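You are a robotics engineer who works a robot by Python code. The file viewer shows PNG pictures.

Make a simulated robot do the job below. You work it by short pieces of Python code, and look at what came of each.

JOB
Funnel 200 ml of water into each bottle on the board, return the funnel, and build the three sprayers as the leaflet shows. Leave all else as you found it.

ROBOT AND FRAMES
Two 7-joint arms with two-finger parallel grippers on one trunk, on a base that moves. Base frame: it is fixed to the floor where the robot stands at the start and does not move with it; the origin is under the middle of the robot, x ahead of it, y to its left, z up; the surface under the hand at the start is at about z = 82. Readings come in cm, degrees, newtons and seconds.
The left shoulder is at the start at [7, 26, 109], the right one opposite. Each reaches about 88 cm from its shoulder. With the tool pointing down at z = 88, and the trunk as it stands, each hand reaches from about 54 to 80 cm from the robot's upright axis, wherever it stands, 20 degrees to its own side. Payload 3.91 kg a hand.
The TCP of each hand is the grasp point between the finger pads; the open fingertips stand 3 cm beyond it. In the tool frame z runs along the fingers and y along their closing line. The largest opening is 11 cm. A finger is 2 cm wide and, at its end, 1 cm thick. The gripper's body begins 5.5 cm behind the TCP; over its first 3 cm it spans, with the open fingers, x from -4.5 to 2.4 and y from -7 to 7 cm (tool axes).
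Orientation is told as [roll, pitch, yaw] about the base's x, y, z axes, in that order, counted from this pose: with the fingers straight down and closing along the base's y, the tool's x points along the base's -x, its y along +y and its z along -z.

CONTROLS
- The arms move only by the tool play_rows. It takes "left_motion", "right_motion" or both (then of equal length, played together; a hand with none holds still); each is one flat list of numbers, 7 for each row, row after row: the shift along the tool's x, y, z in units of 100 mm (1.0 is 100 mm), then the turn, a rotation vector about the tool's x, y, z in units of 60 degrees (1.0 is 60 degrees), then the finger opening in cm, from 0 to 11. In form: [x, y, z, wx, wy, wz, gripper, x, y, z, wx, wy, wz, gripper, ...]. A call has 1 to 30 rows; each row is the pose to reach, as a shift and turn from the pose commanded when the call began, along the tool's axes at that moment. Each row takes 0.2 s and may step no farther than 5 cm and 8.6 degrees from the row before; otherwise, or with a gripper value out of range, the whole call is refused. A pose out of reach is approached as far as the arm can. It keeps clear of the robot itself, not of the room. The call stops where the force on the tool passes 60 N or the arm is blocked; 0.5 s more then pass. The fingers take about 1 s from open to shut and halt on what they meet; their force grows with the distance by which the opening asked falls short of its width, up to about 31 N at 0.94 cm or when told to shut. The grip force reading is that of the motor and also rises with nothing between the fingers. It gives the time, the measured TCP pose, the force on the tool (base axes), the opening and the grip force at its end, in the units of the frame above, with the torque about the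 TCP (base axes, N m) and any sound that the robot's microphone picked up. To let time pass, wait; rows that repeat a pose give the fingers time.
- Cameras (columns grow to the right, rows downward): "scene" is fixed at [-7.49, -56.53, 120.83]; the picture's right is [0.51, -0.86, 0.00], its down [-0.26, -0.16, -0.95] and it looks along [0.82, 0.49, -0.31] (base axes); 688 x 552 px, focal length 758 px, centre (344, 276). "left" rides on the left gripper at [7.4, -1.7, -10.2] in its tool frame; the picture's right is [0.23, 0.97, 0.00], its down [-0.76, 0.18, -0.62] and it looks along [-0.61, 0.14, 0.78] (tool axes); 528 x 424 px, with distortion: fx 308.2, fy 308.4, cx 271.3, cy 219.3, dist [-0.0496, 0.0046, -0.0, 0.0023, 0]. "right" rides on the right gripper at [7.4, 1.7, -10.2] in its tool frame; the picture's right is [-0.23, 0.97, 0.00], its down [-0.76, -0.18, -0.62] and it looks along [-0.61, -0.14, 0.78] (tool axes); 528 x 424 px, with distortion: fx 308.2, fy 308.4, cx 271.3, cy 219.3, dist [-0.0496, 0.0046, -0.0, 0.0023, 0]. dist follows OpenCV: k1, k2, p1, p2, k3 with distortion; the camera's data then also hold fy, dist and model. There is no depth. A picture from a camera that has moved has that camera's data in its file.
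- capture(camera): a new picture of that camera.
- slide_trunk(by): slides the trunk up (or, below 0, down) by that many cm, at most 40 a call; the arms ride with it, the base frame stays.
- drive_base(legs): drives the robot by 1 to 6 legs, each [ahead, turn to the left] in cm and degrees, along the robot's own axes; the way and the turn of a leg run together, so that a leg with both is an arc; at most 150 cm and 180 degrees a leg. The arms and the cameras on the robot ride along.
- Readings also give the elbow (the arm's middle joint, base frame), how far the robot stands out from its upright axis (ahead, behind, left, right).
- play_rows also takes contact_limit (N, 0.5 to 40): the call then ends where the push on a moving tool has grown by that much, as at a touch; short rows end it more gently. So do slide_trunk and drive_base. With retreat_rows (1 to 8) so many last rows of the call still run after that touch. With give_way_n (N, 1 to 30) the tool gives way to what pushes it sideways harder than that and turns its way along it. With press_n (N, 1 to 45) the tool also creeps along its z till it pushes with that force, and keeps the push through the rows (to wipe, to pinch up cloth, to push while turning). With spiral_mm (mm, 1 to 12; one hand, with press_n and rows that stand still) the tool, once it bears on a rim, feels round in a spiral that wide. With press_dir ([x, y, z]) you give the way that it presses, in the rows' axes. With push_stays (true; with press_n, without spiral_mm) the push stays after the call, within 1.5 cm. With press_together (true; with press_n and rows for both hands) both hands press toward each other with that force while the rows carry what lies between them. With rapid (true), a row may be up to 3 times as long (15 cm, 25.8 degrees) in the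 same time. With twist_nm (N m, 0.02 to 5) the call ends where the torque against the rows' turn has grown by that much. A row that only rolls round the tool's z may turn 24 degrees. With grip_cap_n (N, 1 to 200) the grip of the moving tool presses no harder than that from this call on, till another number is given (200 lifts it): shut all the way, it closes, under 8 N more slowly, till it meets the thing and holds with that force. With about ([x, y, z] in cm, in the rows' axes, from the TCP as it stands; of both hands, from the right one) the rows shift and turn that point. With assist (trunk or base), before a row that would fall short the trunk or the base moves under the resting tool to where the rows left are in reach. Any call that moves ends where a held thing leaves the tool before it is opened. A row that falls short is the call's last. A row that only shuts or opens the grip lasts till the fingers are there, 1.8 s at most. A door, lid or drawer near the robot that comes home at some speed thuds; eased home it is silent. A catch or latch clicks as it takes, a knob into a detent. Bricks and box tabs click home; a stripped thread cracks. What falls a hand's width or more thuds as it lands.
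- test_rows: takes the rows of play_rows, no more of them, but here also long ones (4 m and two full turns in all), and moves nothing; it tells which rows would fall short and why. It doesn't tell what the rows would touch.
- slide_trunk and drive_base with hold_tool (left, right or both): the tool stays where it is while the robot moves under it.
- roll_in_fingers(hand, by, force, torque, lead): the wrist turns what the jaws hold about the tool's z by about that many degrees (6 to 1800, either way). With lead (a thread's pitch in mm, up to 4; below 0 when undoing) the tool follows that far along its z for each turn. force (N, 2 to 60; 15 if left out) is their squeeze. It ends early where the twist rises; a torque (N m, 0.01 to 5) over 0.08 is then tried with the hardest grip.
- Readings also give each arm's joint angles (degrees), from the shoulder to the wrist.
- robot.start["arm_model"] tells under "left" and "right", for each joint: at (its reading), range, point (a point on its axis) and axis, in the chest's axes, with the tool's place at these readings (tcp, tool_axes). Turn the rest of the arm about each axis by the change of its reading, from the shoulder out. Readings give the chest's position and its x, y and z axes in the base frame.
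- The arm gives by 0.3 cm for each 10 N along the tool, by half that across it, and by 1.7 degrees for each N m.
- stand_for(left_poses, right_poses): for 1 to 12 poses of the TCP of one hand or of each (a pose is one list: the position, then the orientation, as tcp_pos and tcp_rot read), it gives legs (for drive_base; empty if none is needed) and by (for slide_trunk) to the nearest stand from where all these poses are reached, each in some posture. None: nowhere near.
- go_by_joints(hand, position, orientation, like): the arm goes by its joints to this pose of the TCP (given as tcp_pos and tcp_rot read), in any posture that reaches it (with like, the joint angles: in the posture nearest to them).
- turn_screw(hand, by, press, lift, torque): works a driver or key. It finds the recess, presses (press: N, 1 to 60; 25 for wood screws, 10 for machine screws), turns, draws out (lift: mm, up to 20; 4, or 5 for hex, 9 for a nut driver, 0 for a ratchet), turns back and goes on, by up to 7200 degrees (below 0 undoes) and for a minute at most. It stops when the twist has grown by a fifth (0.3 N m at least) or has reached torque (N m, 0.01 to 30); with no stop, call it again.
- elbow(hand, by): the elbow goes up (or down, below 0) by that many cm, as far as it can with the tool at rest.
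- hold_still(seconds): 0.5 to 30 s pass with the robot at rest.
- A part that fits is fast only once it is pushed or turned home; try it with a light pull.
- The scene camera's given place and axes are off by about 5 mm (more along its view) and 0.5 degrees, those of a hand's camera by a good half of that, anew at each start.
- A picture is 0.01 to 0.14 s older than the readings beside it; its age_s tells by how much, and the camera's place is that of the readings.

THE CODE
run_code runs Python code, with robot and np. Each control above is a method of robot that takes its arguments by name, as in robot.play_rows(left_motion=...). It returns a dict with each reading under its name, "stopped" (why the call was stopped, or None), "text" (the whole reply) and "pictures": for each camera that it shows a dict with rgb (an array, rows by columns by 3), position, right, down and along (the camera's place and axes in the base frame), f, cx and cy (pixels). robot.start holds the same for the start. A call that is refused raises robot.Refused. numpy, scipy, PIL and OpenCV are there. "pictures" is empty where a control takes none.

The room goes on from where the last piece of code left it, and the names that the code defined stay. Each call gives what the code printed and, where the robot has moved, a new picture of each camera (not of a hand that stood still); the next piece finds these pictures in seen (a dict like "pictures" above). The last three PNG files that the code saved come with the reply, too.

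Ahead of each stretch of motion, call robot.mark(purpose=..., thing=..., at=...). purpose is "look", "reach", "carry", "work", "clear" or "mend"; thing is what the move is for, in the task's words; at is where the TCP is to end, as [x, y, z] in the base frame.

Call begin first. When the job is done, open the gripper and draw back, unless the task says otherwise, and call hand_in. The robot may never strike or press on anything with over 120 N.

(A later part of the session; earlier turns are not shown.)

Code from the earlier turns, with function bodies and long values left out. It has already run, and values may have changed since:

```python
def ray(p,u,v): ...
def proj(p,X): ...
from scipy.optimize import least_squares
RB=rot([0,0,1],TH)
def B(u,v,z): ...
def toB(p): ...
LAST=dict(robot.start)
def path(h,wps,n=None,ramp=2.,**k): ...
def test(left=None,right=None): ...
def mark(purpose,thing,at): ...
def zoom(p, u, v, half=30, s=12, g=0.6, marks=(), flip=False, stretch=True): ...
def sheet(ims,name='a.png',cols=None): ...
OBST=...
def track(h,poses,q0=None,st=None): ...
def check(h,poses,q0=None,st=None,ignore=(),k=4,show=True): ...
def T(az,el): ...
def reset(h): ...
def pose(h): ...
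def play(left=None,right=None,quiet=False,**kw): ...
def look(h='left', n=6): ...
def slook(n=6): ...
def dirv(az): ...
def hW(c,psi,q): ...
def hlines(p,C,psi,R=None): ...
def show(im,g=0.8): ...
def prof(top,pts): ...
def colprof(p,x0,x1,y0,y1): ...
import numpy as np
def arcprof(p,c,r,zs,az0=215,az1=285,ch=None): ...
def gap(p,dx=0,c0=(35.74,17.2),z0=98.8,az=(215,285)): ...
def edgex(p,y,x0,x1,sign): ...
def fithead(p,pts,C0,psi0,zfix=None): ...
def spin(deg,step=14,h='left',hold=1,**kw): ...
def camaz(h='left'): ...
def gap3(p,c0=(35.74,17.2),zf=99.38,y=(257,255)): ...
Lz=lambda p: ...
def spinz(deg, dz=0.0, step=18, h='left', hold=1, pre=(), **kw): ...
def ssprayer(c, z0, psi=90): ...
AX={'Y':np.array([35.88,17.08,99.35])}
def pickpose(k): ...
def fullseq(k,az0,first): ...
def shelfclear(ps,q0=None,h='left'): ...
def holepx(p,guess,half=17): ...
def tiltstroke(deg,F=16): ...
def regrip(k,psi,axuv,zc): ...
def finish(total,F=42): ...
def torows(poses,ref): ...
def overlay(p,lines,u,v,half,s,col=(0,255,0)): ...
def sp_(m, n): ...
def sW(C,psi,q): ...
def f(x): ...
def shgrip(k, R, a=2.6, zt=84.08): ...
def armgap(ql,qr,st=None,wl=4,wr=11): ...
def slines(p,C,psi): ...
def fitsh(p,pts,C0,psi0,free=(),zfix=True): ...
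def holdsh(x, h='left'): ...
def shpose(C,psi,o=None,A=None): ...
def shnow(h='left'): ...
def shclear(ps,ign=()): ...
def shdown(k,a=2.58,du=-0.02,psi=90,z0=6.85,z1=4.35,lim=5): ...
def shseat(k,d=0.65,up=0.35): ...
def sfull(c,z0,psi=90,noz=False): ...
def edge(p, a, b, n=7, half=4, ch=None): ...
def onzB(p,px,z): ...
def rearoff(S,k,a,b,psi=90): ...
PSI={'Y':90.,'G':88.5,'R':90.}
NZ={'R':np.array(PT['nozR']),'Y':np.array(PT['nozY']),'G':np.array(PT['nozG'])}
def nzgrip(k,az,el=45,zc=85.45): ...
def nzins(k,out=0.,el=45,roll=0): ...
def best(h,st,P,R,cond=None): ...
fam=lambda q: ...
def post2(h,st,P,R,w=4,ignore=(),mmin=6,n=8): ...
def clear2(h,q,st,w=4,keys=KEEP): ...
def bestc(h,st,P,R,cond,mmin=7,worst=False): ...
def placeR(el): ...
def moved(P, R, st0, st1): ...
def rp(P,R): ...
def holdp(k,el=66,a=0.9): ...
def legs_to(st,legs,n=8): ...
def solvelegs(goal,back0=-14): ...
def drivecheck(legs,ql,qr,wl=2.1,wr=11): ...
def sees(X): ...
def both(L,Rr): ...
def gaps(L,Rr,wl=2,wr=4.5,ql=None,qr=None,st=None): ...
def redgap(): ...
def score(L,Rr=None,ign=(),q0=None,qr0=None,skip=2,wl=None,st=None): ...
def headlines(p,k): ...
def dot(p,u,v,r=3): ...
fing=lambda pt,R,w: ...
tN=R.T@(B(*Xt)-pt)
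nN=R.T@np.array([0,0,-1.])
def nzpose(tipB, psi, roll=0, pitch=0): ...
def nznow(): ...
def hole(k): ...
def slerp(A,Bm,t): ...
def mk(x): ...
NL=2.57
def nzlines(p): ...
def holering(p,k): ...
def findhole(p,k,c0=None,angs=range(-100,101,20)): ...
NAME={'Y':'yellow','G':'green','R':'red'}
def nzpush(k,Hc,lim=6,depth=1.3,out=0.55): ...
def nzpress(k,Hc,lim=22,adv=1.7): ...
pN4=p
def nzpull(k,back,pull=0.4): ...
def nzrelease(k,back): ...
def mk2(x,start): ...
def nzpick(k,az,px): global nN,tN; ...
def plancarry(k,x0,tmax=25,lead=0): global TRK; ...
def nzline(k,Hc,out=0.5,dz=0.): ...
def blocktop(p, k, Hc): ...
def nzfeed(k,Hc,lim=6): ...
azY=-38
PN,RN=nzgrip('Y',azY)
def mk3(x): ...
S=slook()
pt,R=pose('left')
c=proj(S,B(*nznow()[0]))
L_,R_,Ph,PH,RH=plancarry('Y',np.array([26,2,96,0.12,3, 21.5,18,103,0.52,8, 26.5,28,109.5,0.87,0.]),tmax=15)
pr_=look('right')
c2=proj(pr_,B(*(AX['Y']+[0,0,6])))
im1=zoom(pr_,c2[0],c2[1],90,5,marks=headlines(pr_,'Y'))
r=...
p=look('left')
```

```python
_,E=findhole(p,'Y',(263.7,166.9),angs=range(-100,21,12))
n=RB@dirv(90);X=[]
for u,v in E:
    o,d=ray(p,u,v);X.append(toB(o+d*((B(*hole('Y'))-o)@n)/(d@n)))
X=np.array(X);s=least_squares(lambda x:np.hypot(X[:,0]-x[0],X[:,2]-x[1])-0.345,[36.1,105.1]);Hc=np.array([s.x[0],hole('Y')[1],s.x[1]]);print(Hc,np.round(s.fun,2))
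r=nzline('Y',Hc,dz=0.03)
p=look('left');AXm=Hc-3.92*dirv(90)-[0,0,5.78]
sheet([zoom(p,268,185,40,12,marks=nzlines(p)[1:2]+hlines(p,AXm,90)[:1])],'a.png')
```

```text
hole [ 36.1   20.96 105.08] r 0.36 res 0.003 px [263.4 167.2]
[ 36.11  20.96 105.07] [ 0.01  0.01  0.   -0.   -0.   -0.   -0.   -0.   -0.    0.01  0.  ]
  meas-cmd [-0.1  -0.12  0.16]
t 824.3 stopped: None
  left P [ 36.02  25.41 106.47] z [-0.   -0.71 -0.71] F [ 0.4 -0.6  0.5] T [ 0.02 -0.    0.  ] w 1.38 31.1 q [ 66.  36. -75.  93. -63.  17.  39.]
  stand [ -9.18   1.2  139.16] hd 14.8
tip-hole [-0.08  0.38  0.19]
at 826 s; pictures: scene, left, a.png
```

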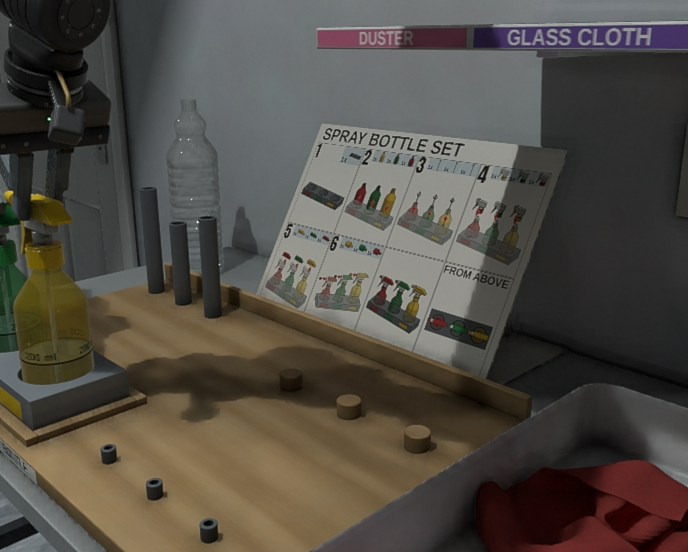

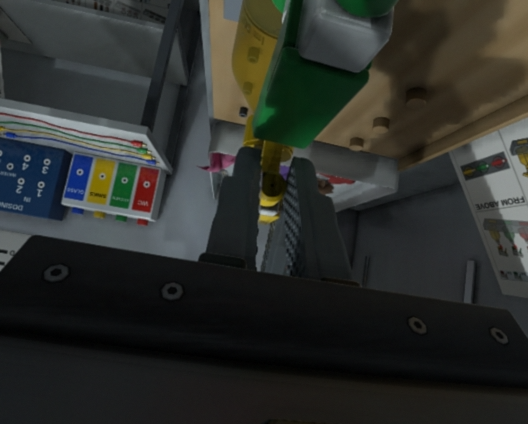

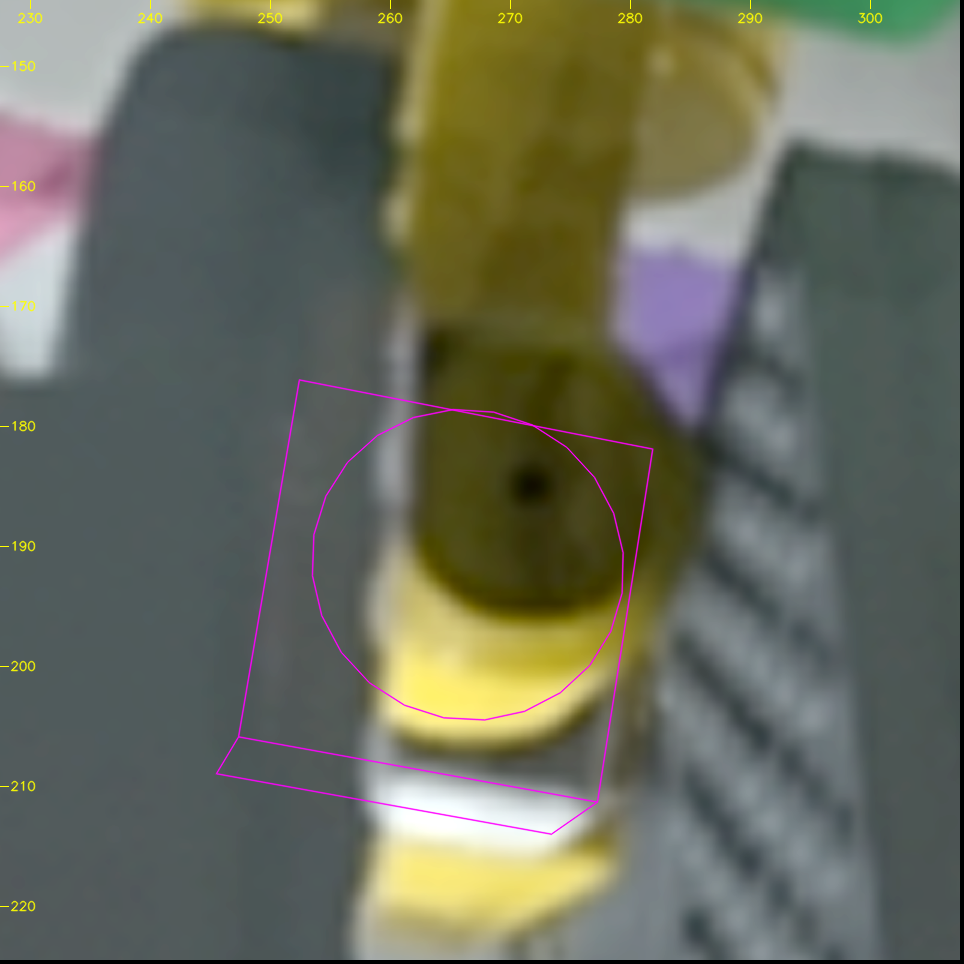

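```python
Hc2=Hc+[0.075,0,0.08]
def nzfeed(k,Hc,lim=6,out=0.35):
    a=dirv(PSI[k]);P1,R1=nzpose(Hc+out*a,PSI[k]);P2,_=nzpose(Hc-1.0*a,PSI[k]);mark('carry',NAME[k]+' nozzle',P2)
    r=play(left=[(B(*P1),R1,0.)]+[(B(*(P1+(P2-P1)*t)),R1,0.) for t in np.linspace(0,1,8)],contact_limit=lim);reset('left');d=(Hc-nznow()[0])@a;print('depth %.2f'%d,(nznow()[0]-Hc).round(2));return d,r
d,r=nzfeed('Y',Hc2)
if d>0.35:
    r=nzpress('Y',Hc2,adv=2.05-d)
    if 'snap' in r['text'] and not r['stopped']: Pu,Ru=nzpull('Y',1.05)
p=look('left');pr_=look('right')
sheet([zoom(p,268,185,40,12),zoom(pr_,275,215,40,12)],'a.png')
```

```text
t 828.1 stopped: stopped in row 6 (left hand): the force on the tool changed by as much as was asked; the commanded pose now lies on the row's line, as far along as the tool got
  left P [ 36.17  25.02 106.48] z [-0.01 -0.71 -0.71] F [0.1 1.4 0.6] T [-0.04  0.04 -0.03] w 1.38 30.8 q [ 66.  36. -75.  92. -63.  17.  39.]
  stand [ -9.2    1.21 139.17] hd 14.8
depth -0.04 [0.02 0.04 0.07]
a.png offsets [(0, 0), (964, 0)]
at 831 s; pictures: scene, left, a.png
```

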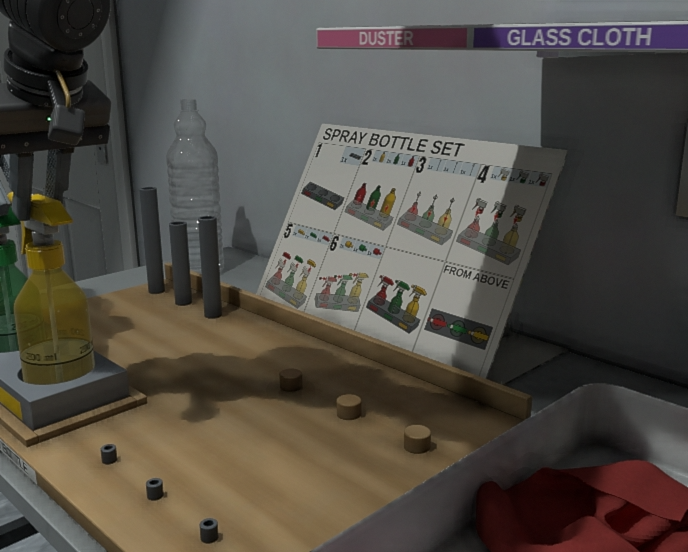

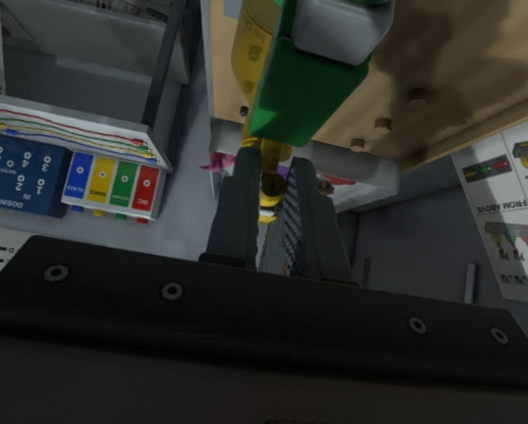

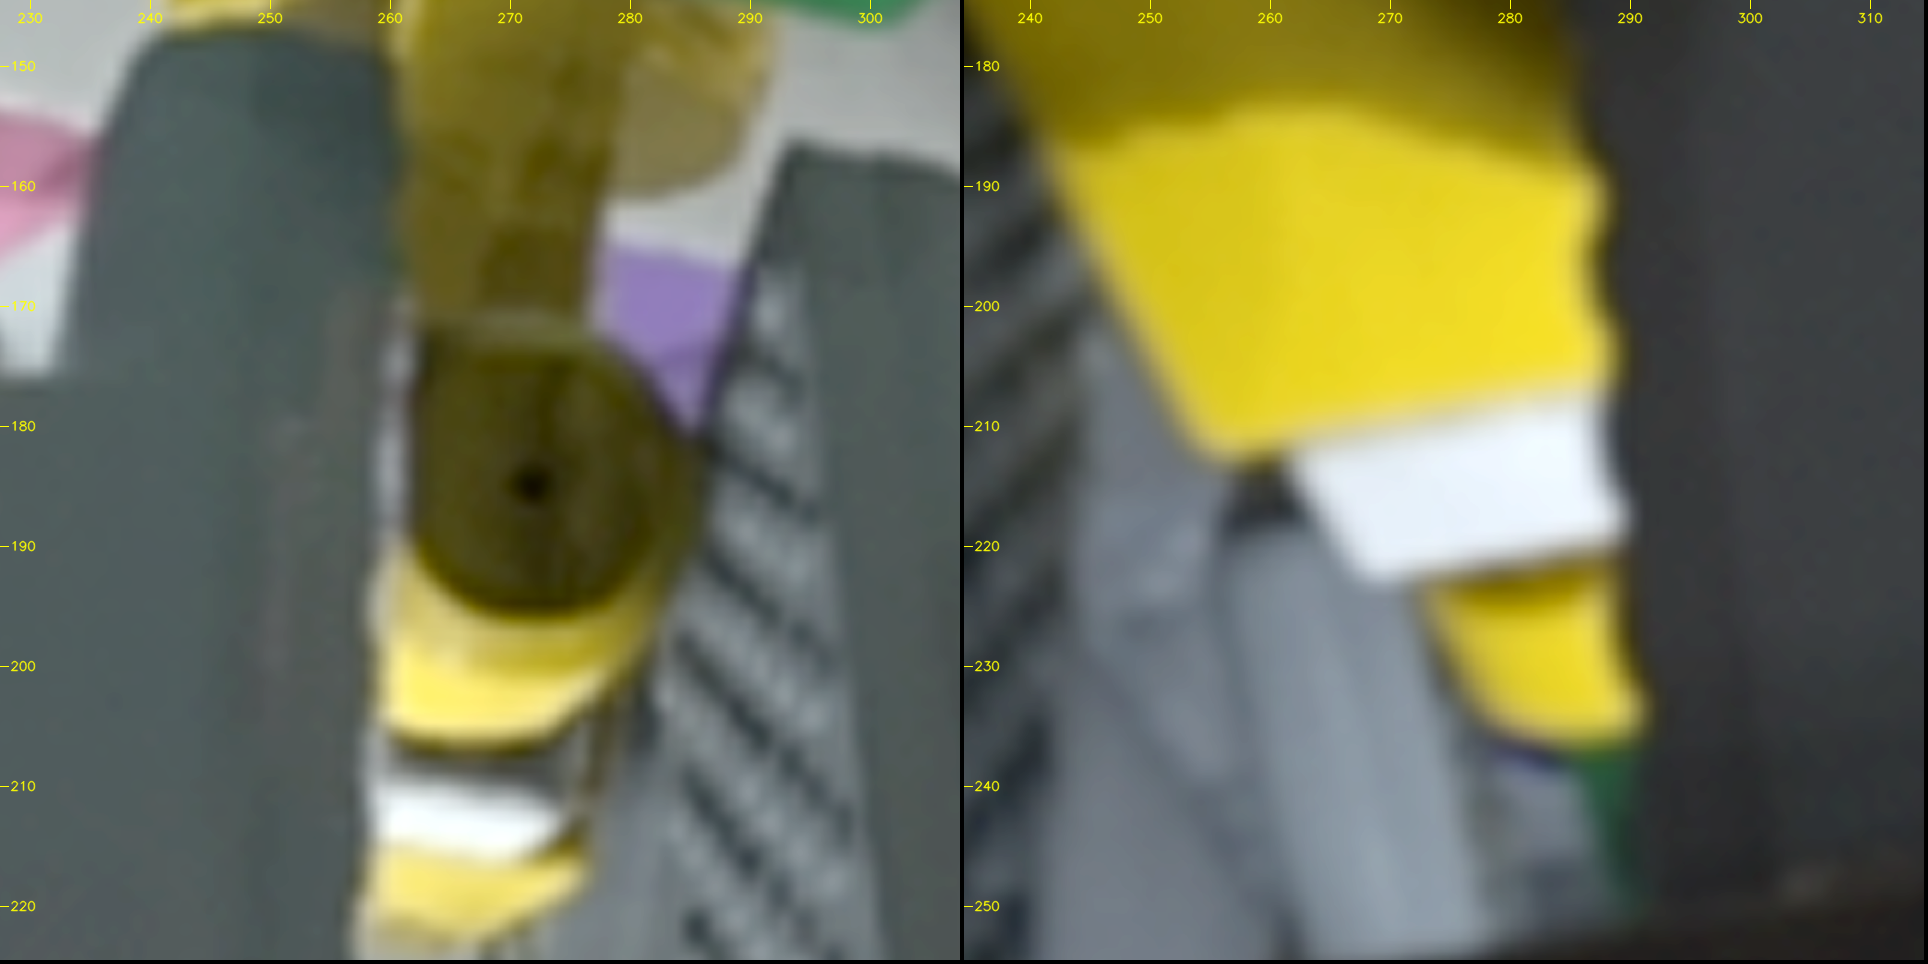

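```python
tNR=np.array([-0.18,0.06,1.90])
def ideal(p,t,depth):
    pt,R=p['pose'];tp=toB(pt+R@(t+NL*nN));H=tp+depth*dirv(90);return H,H-3.92*dirv(90)-[0,0,5.78]
def feats(p,t,depth):
    H,A=ideal(p,t,depth);m=lambda q:proj(p,hW(A,90,q))
    e=edge(p,m([2.69,0.1,6.66])+[0,0.8],m([2.69,-0.35,6.66])+[0,0.8],n=5,half=2.2);n=RB@dirv(90);X=[]
    for u,v in e:
        o,d=ray(p,u,v);X.append(toB(o+d*((hW(A,90,[2.69,0,0])-o)@n)/(d@n)))
    X=np.array(X)-H
    e2=edge(p,m([3.0,-0.45,4.6]),m([3.6,-0.45,3.2]),n=5,half=4);Y=[]
    return X[:,2].round(2),hlines(p,A,90)[:1],e
a,l1,e1=feats(pN4,tNR,0.5);b,l2,e2=feats(p,tN,0.0);print(a,b)
sheet([zoom(pN4,270,208,16,30,marks=l1+[x for x in e1]),zoom(p,270,208,16,30,marks=l2+[x for x in e2])],'a.png')
pY5=p
```

```text
[0.83 0.95 0.95 0.96 0.95] [0.86 0.87 0.89 0.9  0.9 ]
a.png offsets [(0, 0), (964, 0)]
at 831 s; pictures: a.png
```

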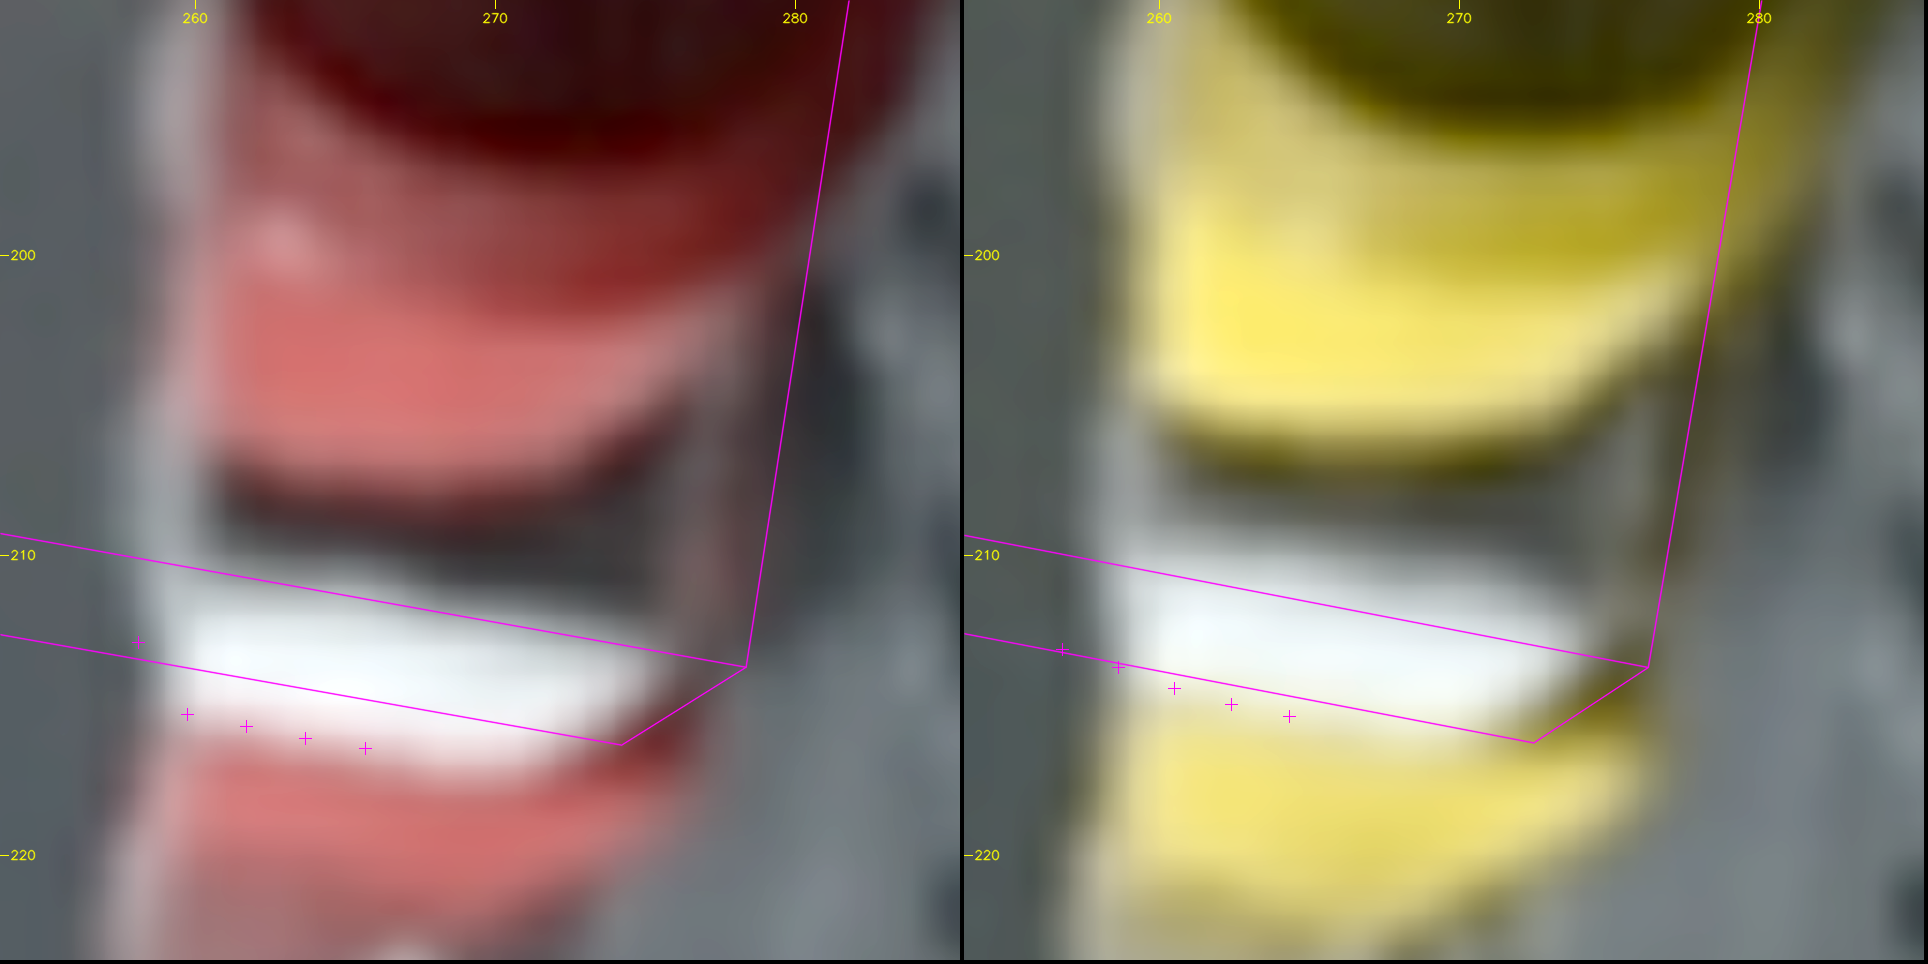

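```python
tp=nznow()[0];Hc3=tp+[0.02,0,-0.09];a=dirv(90)
P1,R1=nzpose(Hc3+0.2*a,90);P2,_=nzpose(Hc3-1.0*a-[0,0,0.05],90);mark('carry','yellow nozzle',P2)
r=play(left=[(B(*P1),R1,0.)]*2+[(B(*(P1+(P2-P1)*t)),R1,0.) for t in np.linspace(0,1,9)[1:]],contact_limit=6);reset('left');d=(Hc3-nznow()[0])@a;print('depth %.2f'%d,(nznow()[0]-Hc3).round(2))
if d>0.35:
    r=nzpress('Y',Hc3,adv=2.05-d)
    if 'snap' in r['text'] and not r['stopped']: Pu,Ru=nzpull('Y',1.05)
p=look('left');pr_=look('right')
sheet([zoom(p,268,185,40,12),zoom(pr_,275,215,40,12)],'a.png')
```

```text
t 833.7 stopped: stopped in row 9 (left hand): the force on the tool changed by as much as was asked; the commanded pose now lies on the row's line, as far along as the tool got
  left P [ 36.12  24.6  106.44] z [ 0.   -0.71 -0.7 ] F [-1.   1.7  3. ] T [-0.11 -0.01 -0.02] w 1.38 30.8 q [ 66.  36. -75.  93. -63.  16.  39.]
  stand [ -9.29   1.28 139.25] hd 14.8
depth 0.43 [-0.06 -0.43  0.05]
  meas-cmd [0.01 0.67 0.11]
t 836.5 stopped: None
  > heard: snap
  left P [ 36.12  22.97 106.43] z [ 0.   -0.71 -0.7 ] F [-1.  15.6  7.4] T [ 0.05  0.02 -0.03] w 1.38 30.7 q [ 66.  35. -75.  94. -63.  14.  41.]
  stand [ -9.15   1.33 139.25] hd 14.8
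tip [ 36.17  18.95 105.17] depth 2.05 right F [  1.  -11.1   0.3] right at [ 36.28  16.28 107.42]
pull: left F [-0.8 -4.6  3. ] right F [-0.2  3.4  0.6] [] None
a.png offsets [(0, 0), (964, 0)]
at 841 s; pictures: scene, left, a.png
```

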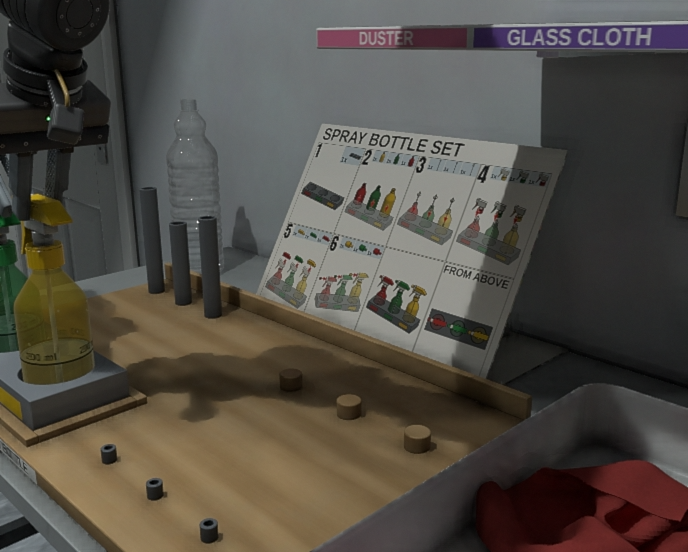

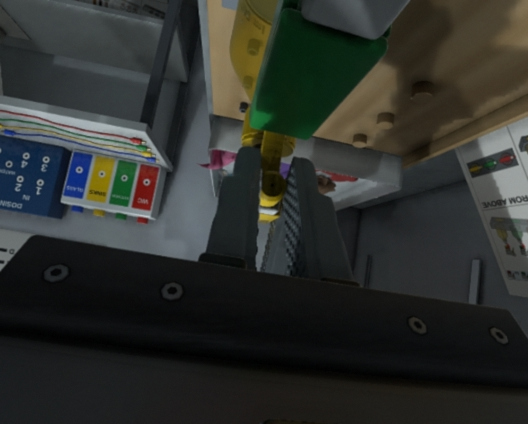

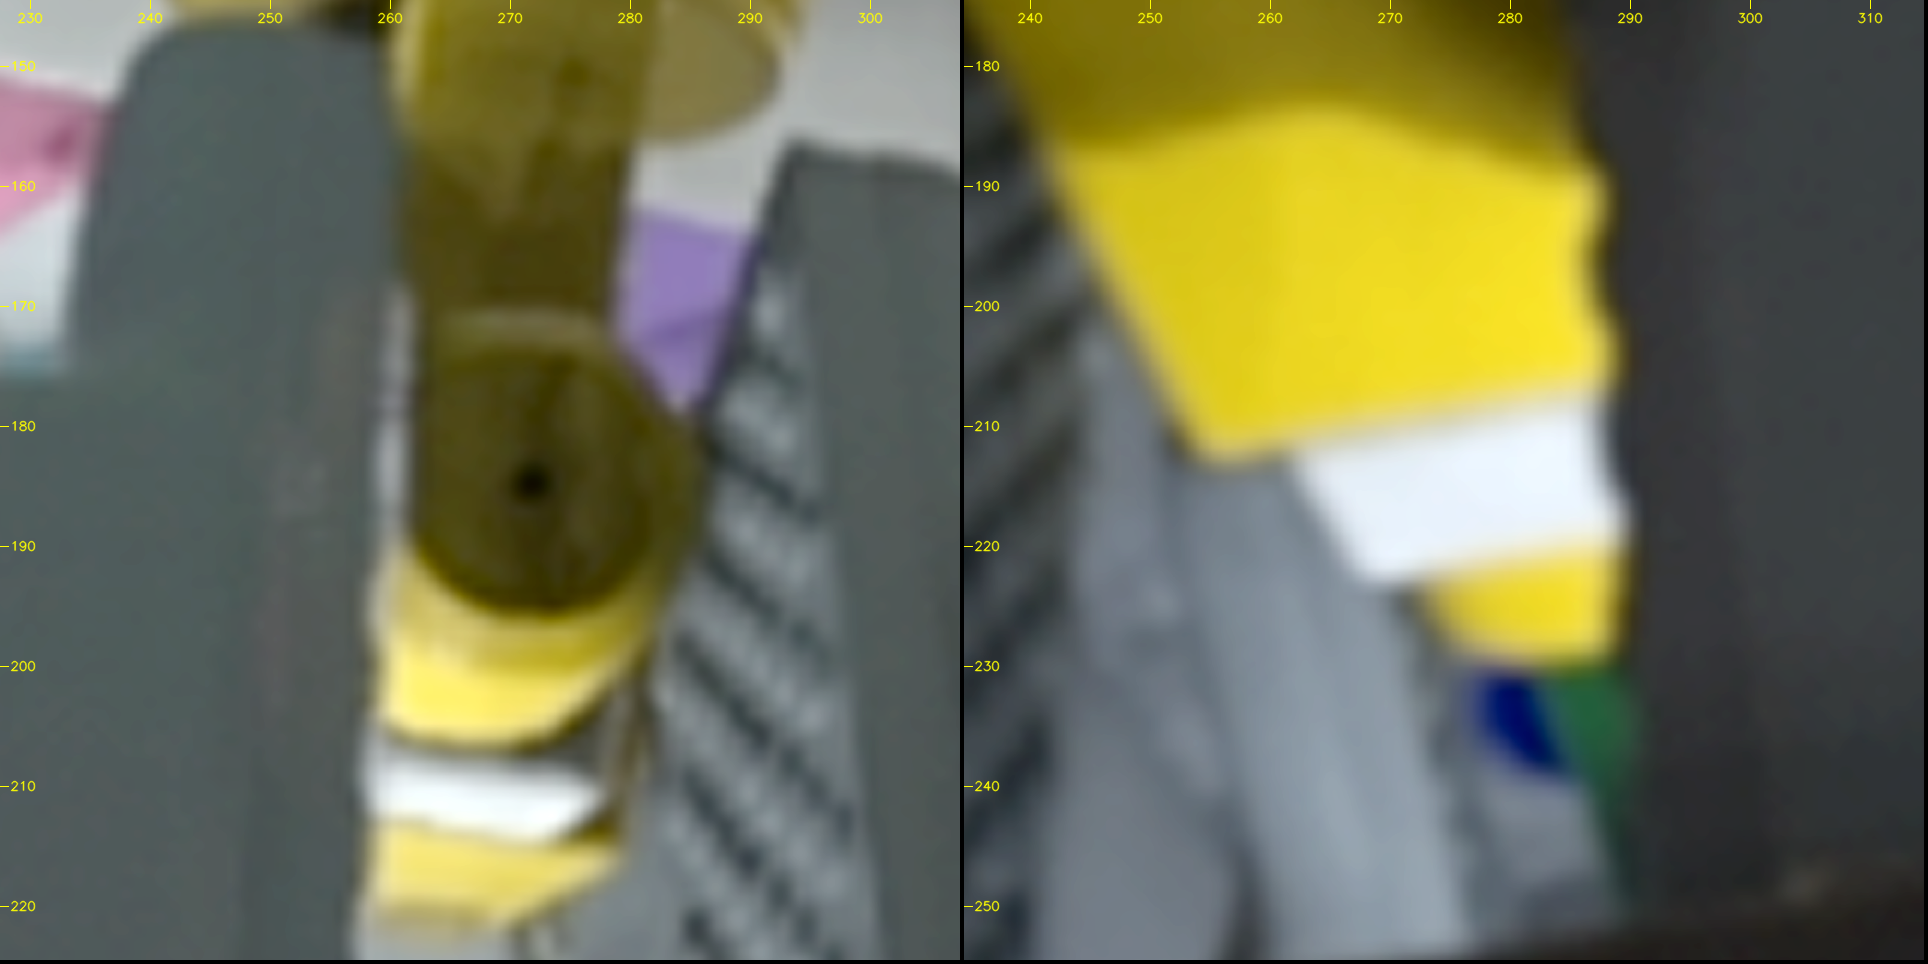

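```python
nzrelease('Y',0.36)
OBST['headY']=sfull(AX['Y'][:2],99.35,90,noz=True)
Pc=toB(pose('left')[0]);Rc_=pose('left')[1];Pr=toB(pose('right')[0]);Rr_=pose('right')[1]
psL=path('left',[(Pc+[0,2.0,4.6],Rc_,3.2),([19,39,114],T(-32,56),8.)],w=7,v=3.0)
psR=path('right',[(Pr+[0,-0.8,5.8],Rr_,4.0),([33,4,119],T(72,62),8.)],v=2.5)
check('left',psL[2:],q0=track('left',psL)[1],k=3);check('right',psR[2:],k=3);L_,R_=both(psL,psR);gaps(L_[2:],R_[2:]);t=test(left=L_,right=R_)
```

```text
right F [-0.7  0.4  0.6]
t 843.4 stopped: None
  left P [ 36.23  24.04 106.21] z [-0.   -0.71 -0.71] F [0.5 0.5 0.3] T [-0.02  0.    0.02] w 3.17 0.1 q [ 66.  35. -75.  93. -63.  16.  39.]
  right P [ 36.28  16.57 107.34] z [-0.    0.41 -0.91] F [-0.3 -1.3  0.5] T [-0.01 -0.05  0.02] w 4.03 0.0 q [  86.   11. -100.  102.  -57.  -12.  102.]
  stand [ -9.05   1.34 139.28] hd 14.8
  row 8 unreachable
  row 9 unreachable
 check left 10 rows margin 0 jump 8 end q [ 63.  73. -67. 144. -60. -15. 100.] elbow [ -5.  66. 134.] | finger/headY 3.7@0, finger/headG 4.1@0, cam/headG 9.1@0
 check right 8 rows margin 6 jump 6 end q [101.  28. -95. 138. -66. -16. 142.] elbow [ 41. -28. 146.] | finger/headY 3.0@0, upper/above 5.5@2, elbow/above 5.9@3
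 arm gap (np.float64(6.1), 'finger', 'finger', 0)
test(12 rows): left hand would fall short: row 11, 12 (row 11: joint 4 at its end (1 is at the shoulder); short by 1.8 cm and 5.0 degrees; the last pose is in reach with the trunk moved by -25.0 cm; with assist the robot looks for a place from which the rows are in reach)
at 845 s; pictures: scene, right, left
```

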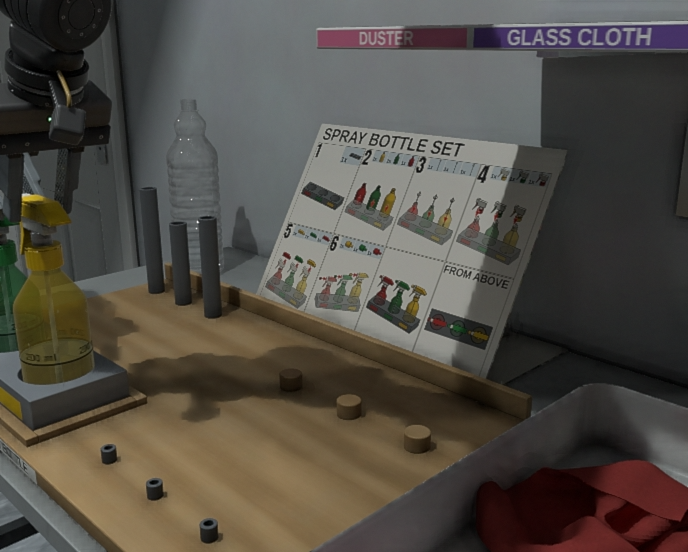

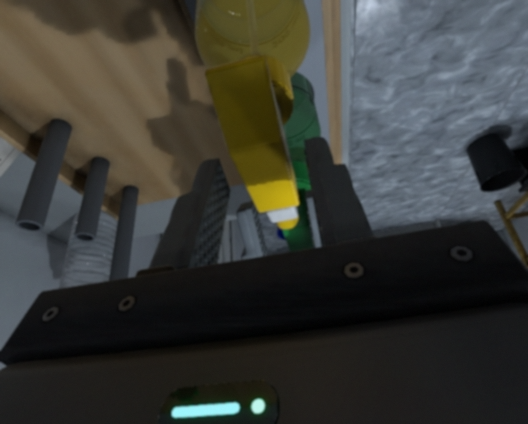

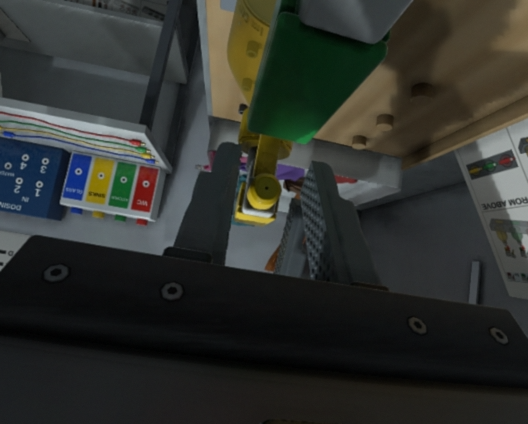

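```python
psL=path('left',[(Pc+[0,2.0,4.8],Rc_,3.2),([22,49,112],T(-42,56),9.)],w=7,v=3.0)
psR=path('right',[(Pr+[0,-0.8,5.8],Rr_,4.0),([33,5,118],T(72,62),9.)],v=2.5)
check('left',psL[2:],q0=track('left',psL)[1],k=3);check('right',psR[2:],k=3);L_,R_=both(psL,psR);gaps(L_[2:],R_[2:]);t=test(left=L_,right=R_)
if 'every row' in t['text']:
    mark('clear','yellow sprayer',[22,49,112]);r=play(left=L_,right=R_)
    p=look('left');pr_=look('right');S=slook()
    sheet([zoom(p,264,135,(264,135),3,flip=True),zoom(pr_,264,135,(264,135),3,flip=True)],'a.png',1)
```

```text
check left 11 rows margin 18 jump 5 end q [ 58.  83. -66. 124. -54.   3.  72.] elbow [-11.  66. 136.] | finger/headY 3.8@0, finger/headG 4.1@0, finger/headR 6.6@4
 check right 8 rows margin 7 jump 6 end q [100.  26. -96. 137. -66. -18. 141.] elbow [ 42. -26. 145.] | finger/headY 2.7@0, upper/above 5.5@2, elbow/above 5.9@3
 arm gap (np.float64(6.1), 'finger', 'finger', 0)
test(13 rows): every row is in reach
  meas-cmd [-0.02 -0.08  0.13]
  meas-cmd [ 0.05  0.06 -0.08]
t 850.9 stopped: None
  left P [ 21.99  48.96 112.07] z [ 0.41 -0.37 -0.83] F [0.1 0.3 0.4] T [-0.01  0.04 -0.05] w 9.26 0.0 q [ 57.  82. -64. 124. -54.   3.  72.]
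  right P [ 33.03   5.03 117.95] z [ 0.15  0.45 -0.88] F [ 0.  -0.1  0.5] T [ 0.02  0.01 -0.03] w 9.0 0.1 q [ 99.  26. -95. 136. -66. -18. 141.]
  stand [ -9.08   1.34 139.3 ] hd 14.8
a.png offsets [(0, 0), (0, 814)]
at 855 s; pictures: scene, right, left, a.png
```

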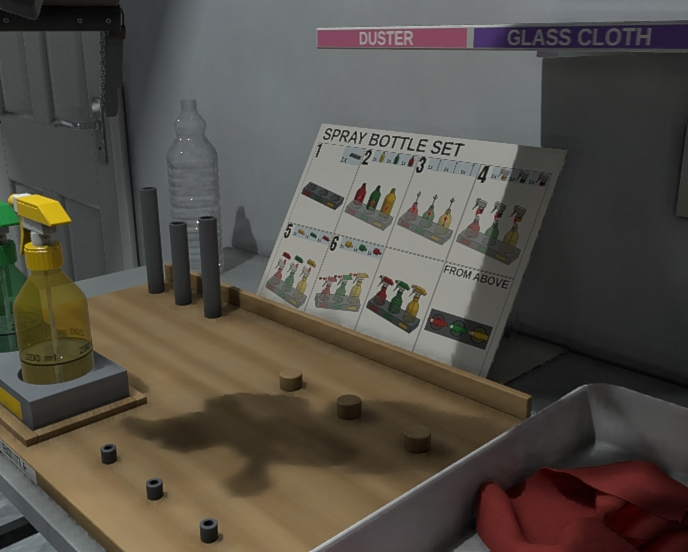

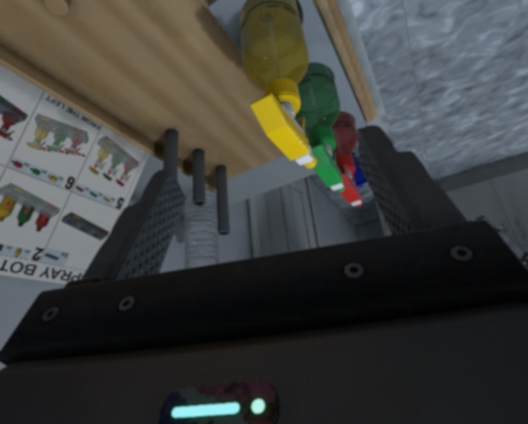

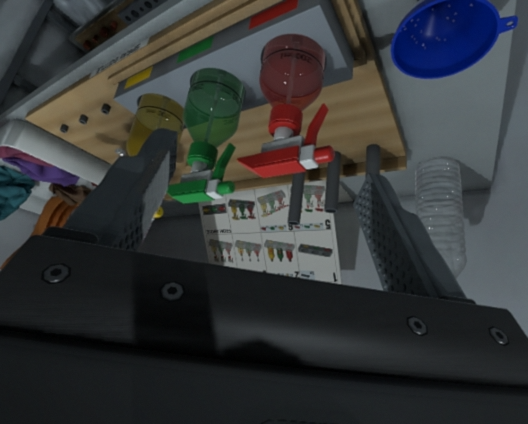

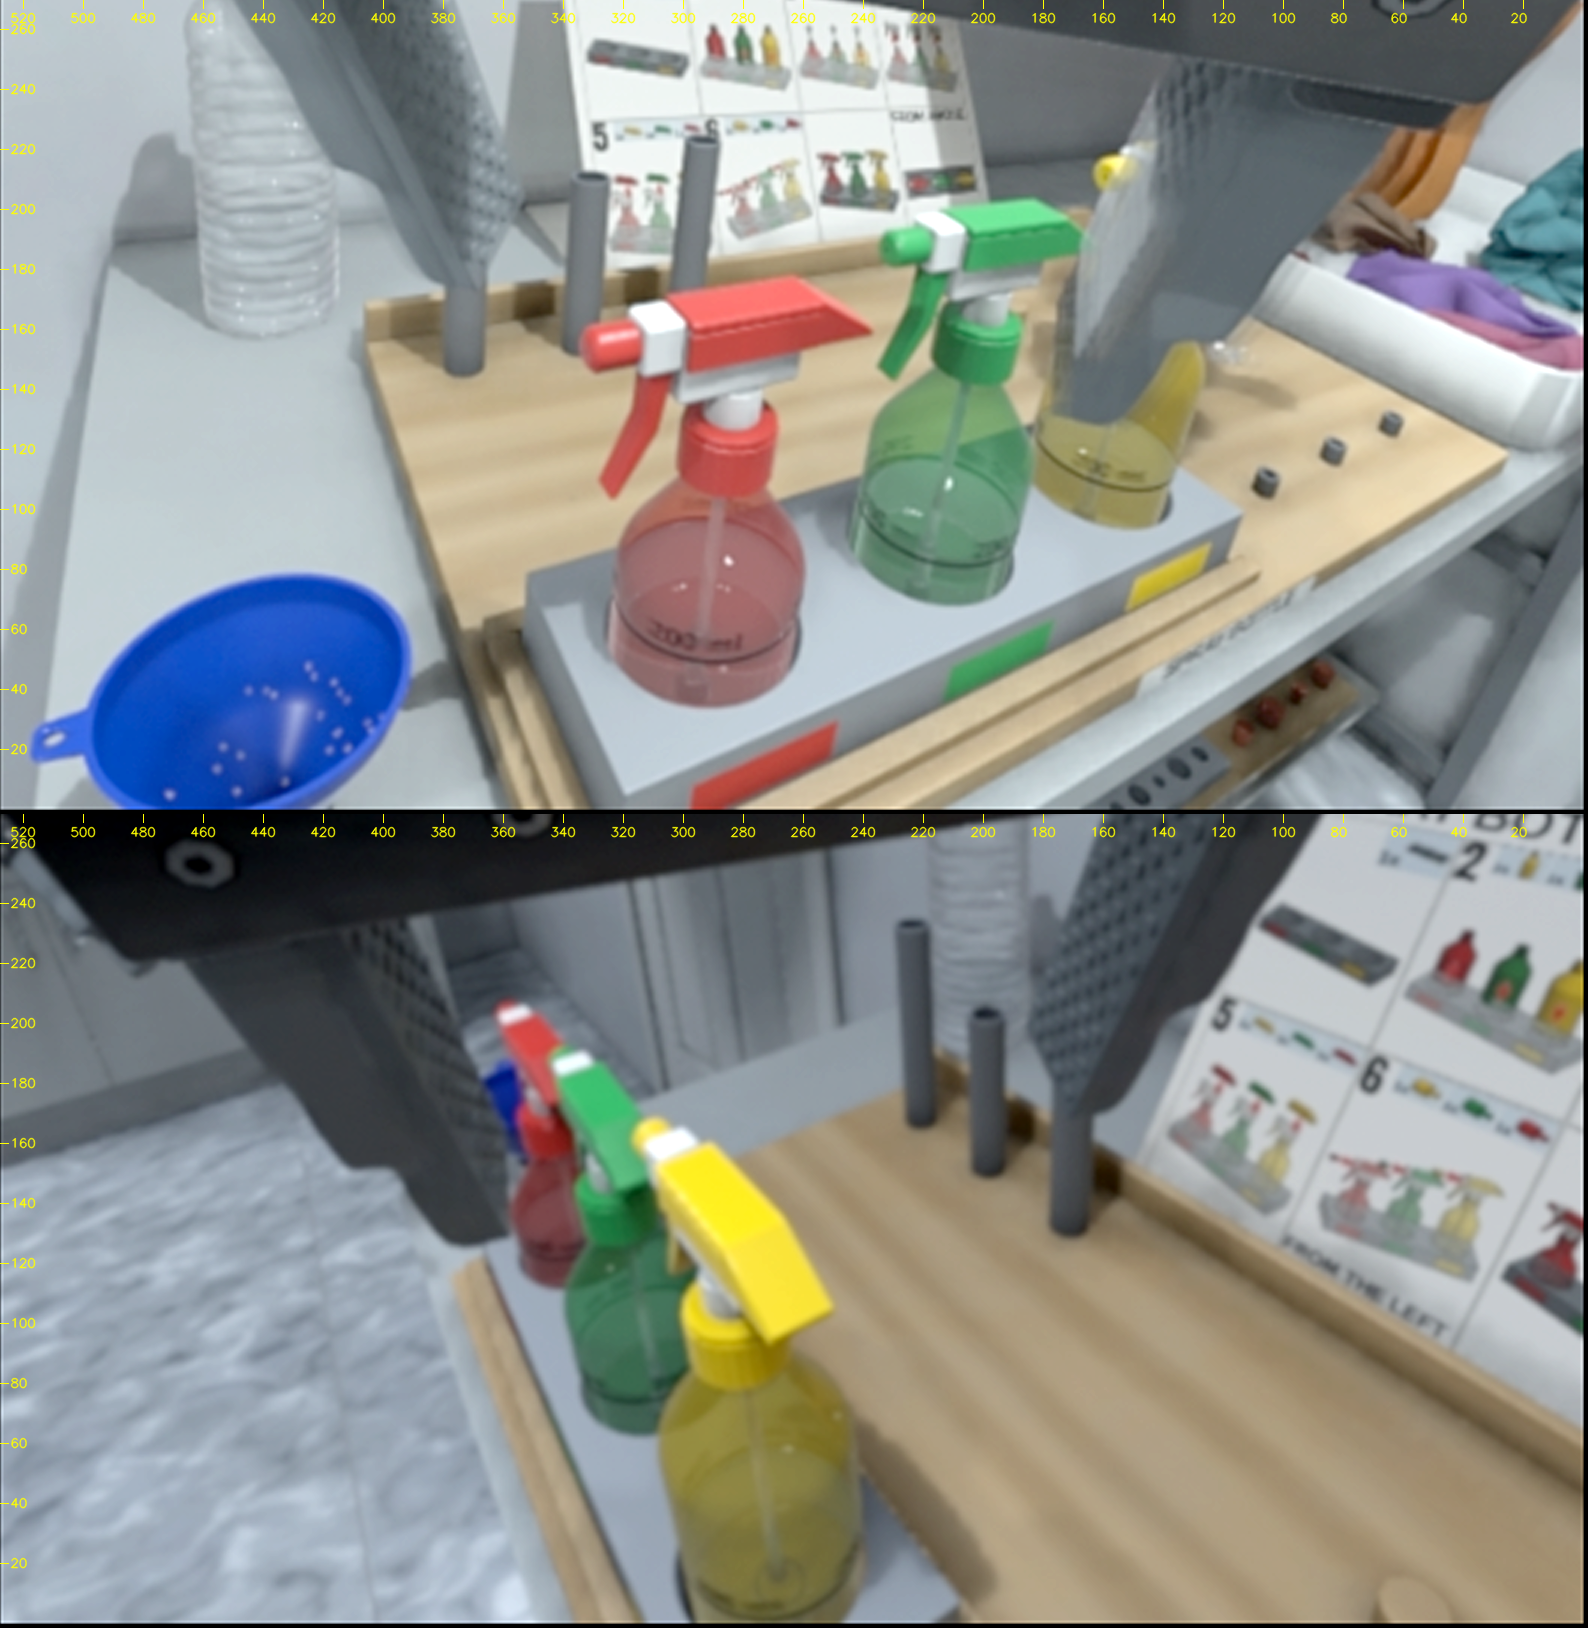

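```python
cR=proj(p,B(*(AX['R']+[0,1,4])));cG=proj(p,B(*(AX['G']+[0,1,4])))
sheet([zoom(p,cR[0],cR[1],(56,42),8,flip=True),zoom(p,cG[0],cG[1],(56,42),8,flip=True),np.array(robot.start['pictures']['scene']['rgb']),S['rgb'].astype(np.uint8)],'a.png',2)
r=robot.hold_still(seconds=2);print(r['text'])
```

```text
a.png offsets [(0, 0), (900, 0), (0, 676), (692, 676)]
clock: 860.0
left_tcp_pos: [33.91, 41.6, 112.28]
left_tcp_rot: [0.0, -33.8, -56.8]
left_contact_force: [0.3, 0.3, 0.0]
left_mean force: [0.16, 0.0, -0.07]
left_ft_torque: [-0.02, 0.02, -0.04]
left_width: 8.94
left_gripper_force: 0.1
left_joint angles: [57.1, 82.3, -63.8, 123.8, -54.5, 3.1, 72.4]
left_elbow: [5.99, 66.7, 136.3]
right_tcp_pos: [33.23, -3.59, 117.92]
right_tcp_rot: [-0.1, -28.2, 57.3]
right_contact_force: [0.3, 0.0, 0.2]
right_mean force: [0.0, 0.01, -0.06]
right_ft_torque: [0.0, 0.01, -0.01]
right_width: 9.0
right_gripper_force: 0.1
right_joint angles: [98.6, 26.1, -94.6, 136.3, -66.4, -17.6, 140.8]
right_elbow: [33.36, -36.41, 144.1]
trunk travel left (down, up): [-90.2, 3.8]
robot x, y, heading: [-8.17, 3.87, 0.1]
stands out: [48.8, 28.4, 70.4, 46.6]
chest position: [-8.43, 3.62, 139.3]
chest axes: [[1.0, -0.0004, -0.0001], [0.0004, 1.0, -0.0002], [0.0001, 0.0002, 1.0]]
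stops so far: 1
at 860 s; pictures: scene, a.png
```

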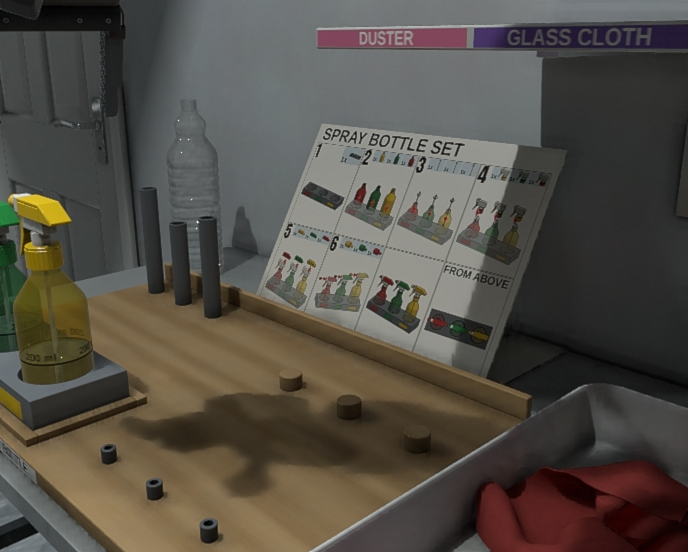

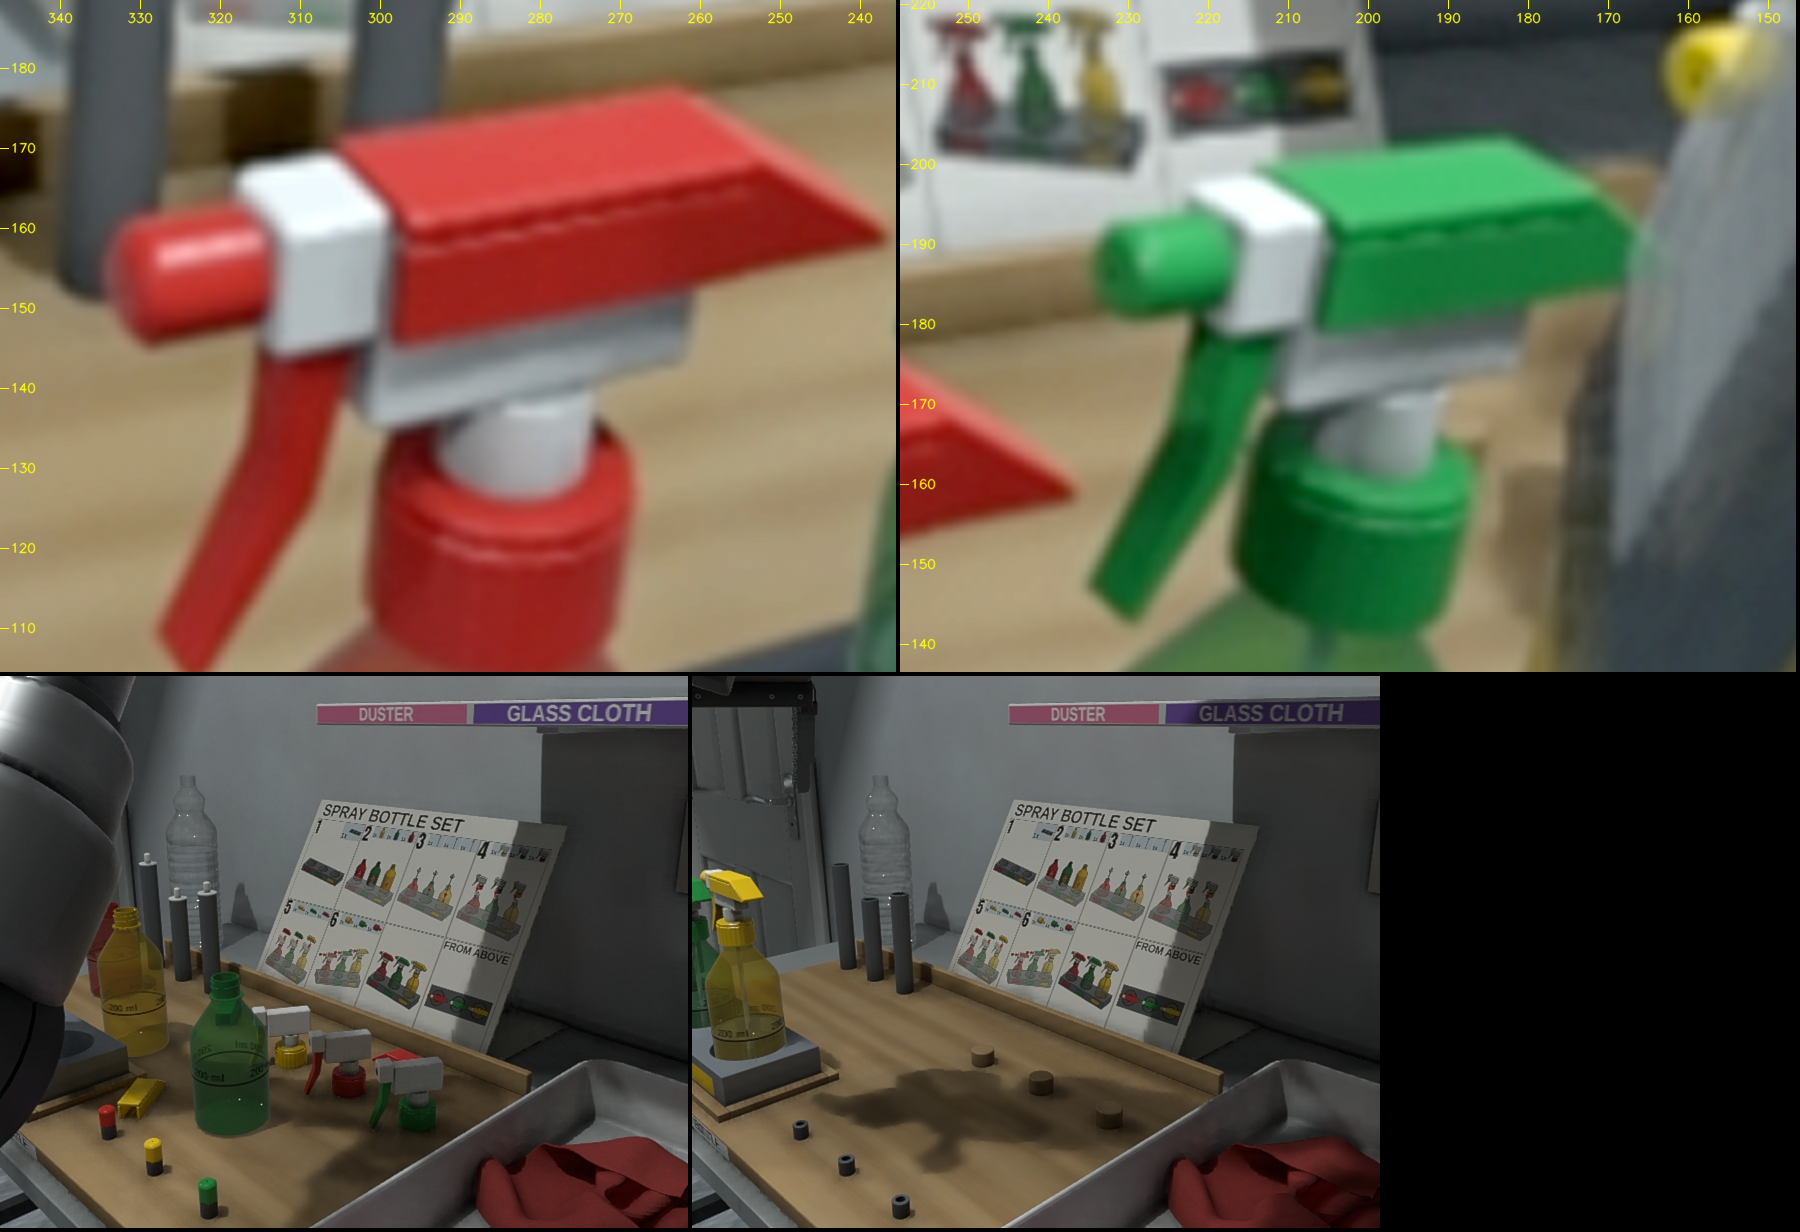

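Request:
hand_in()

```text
Handed in.
```

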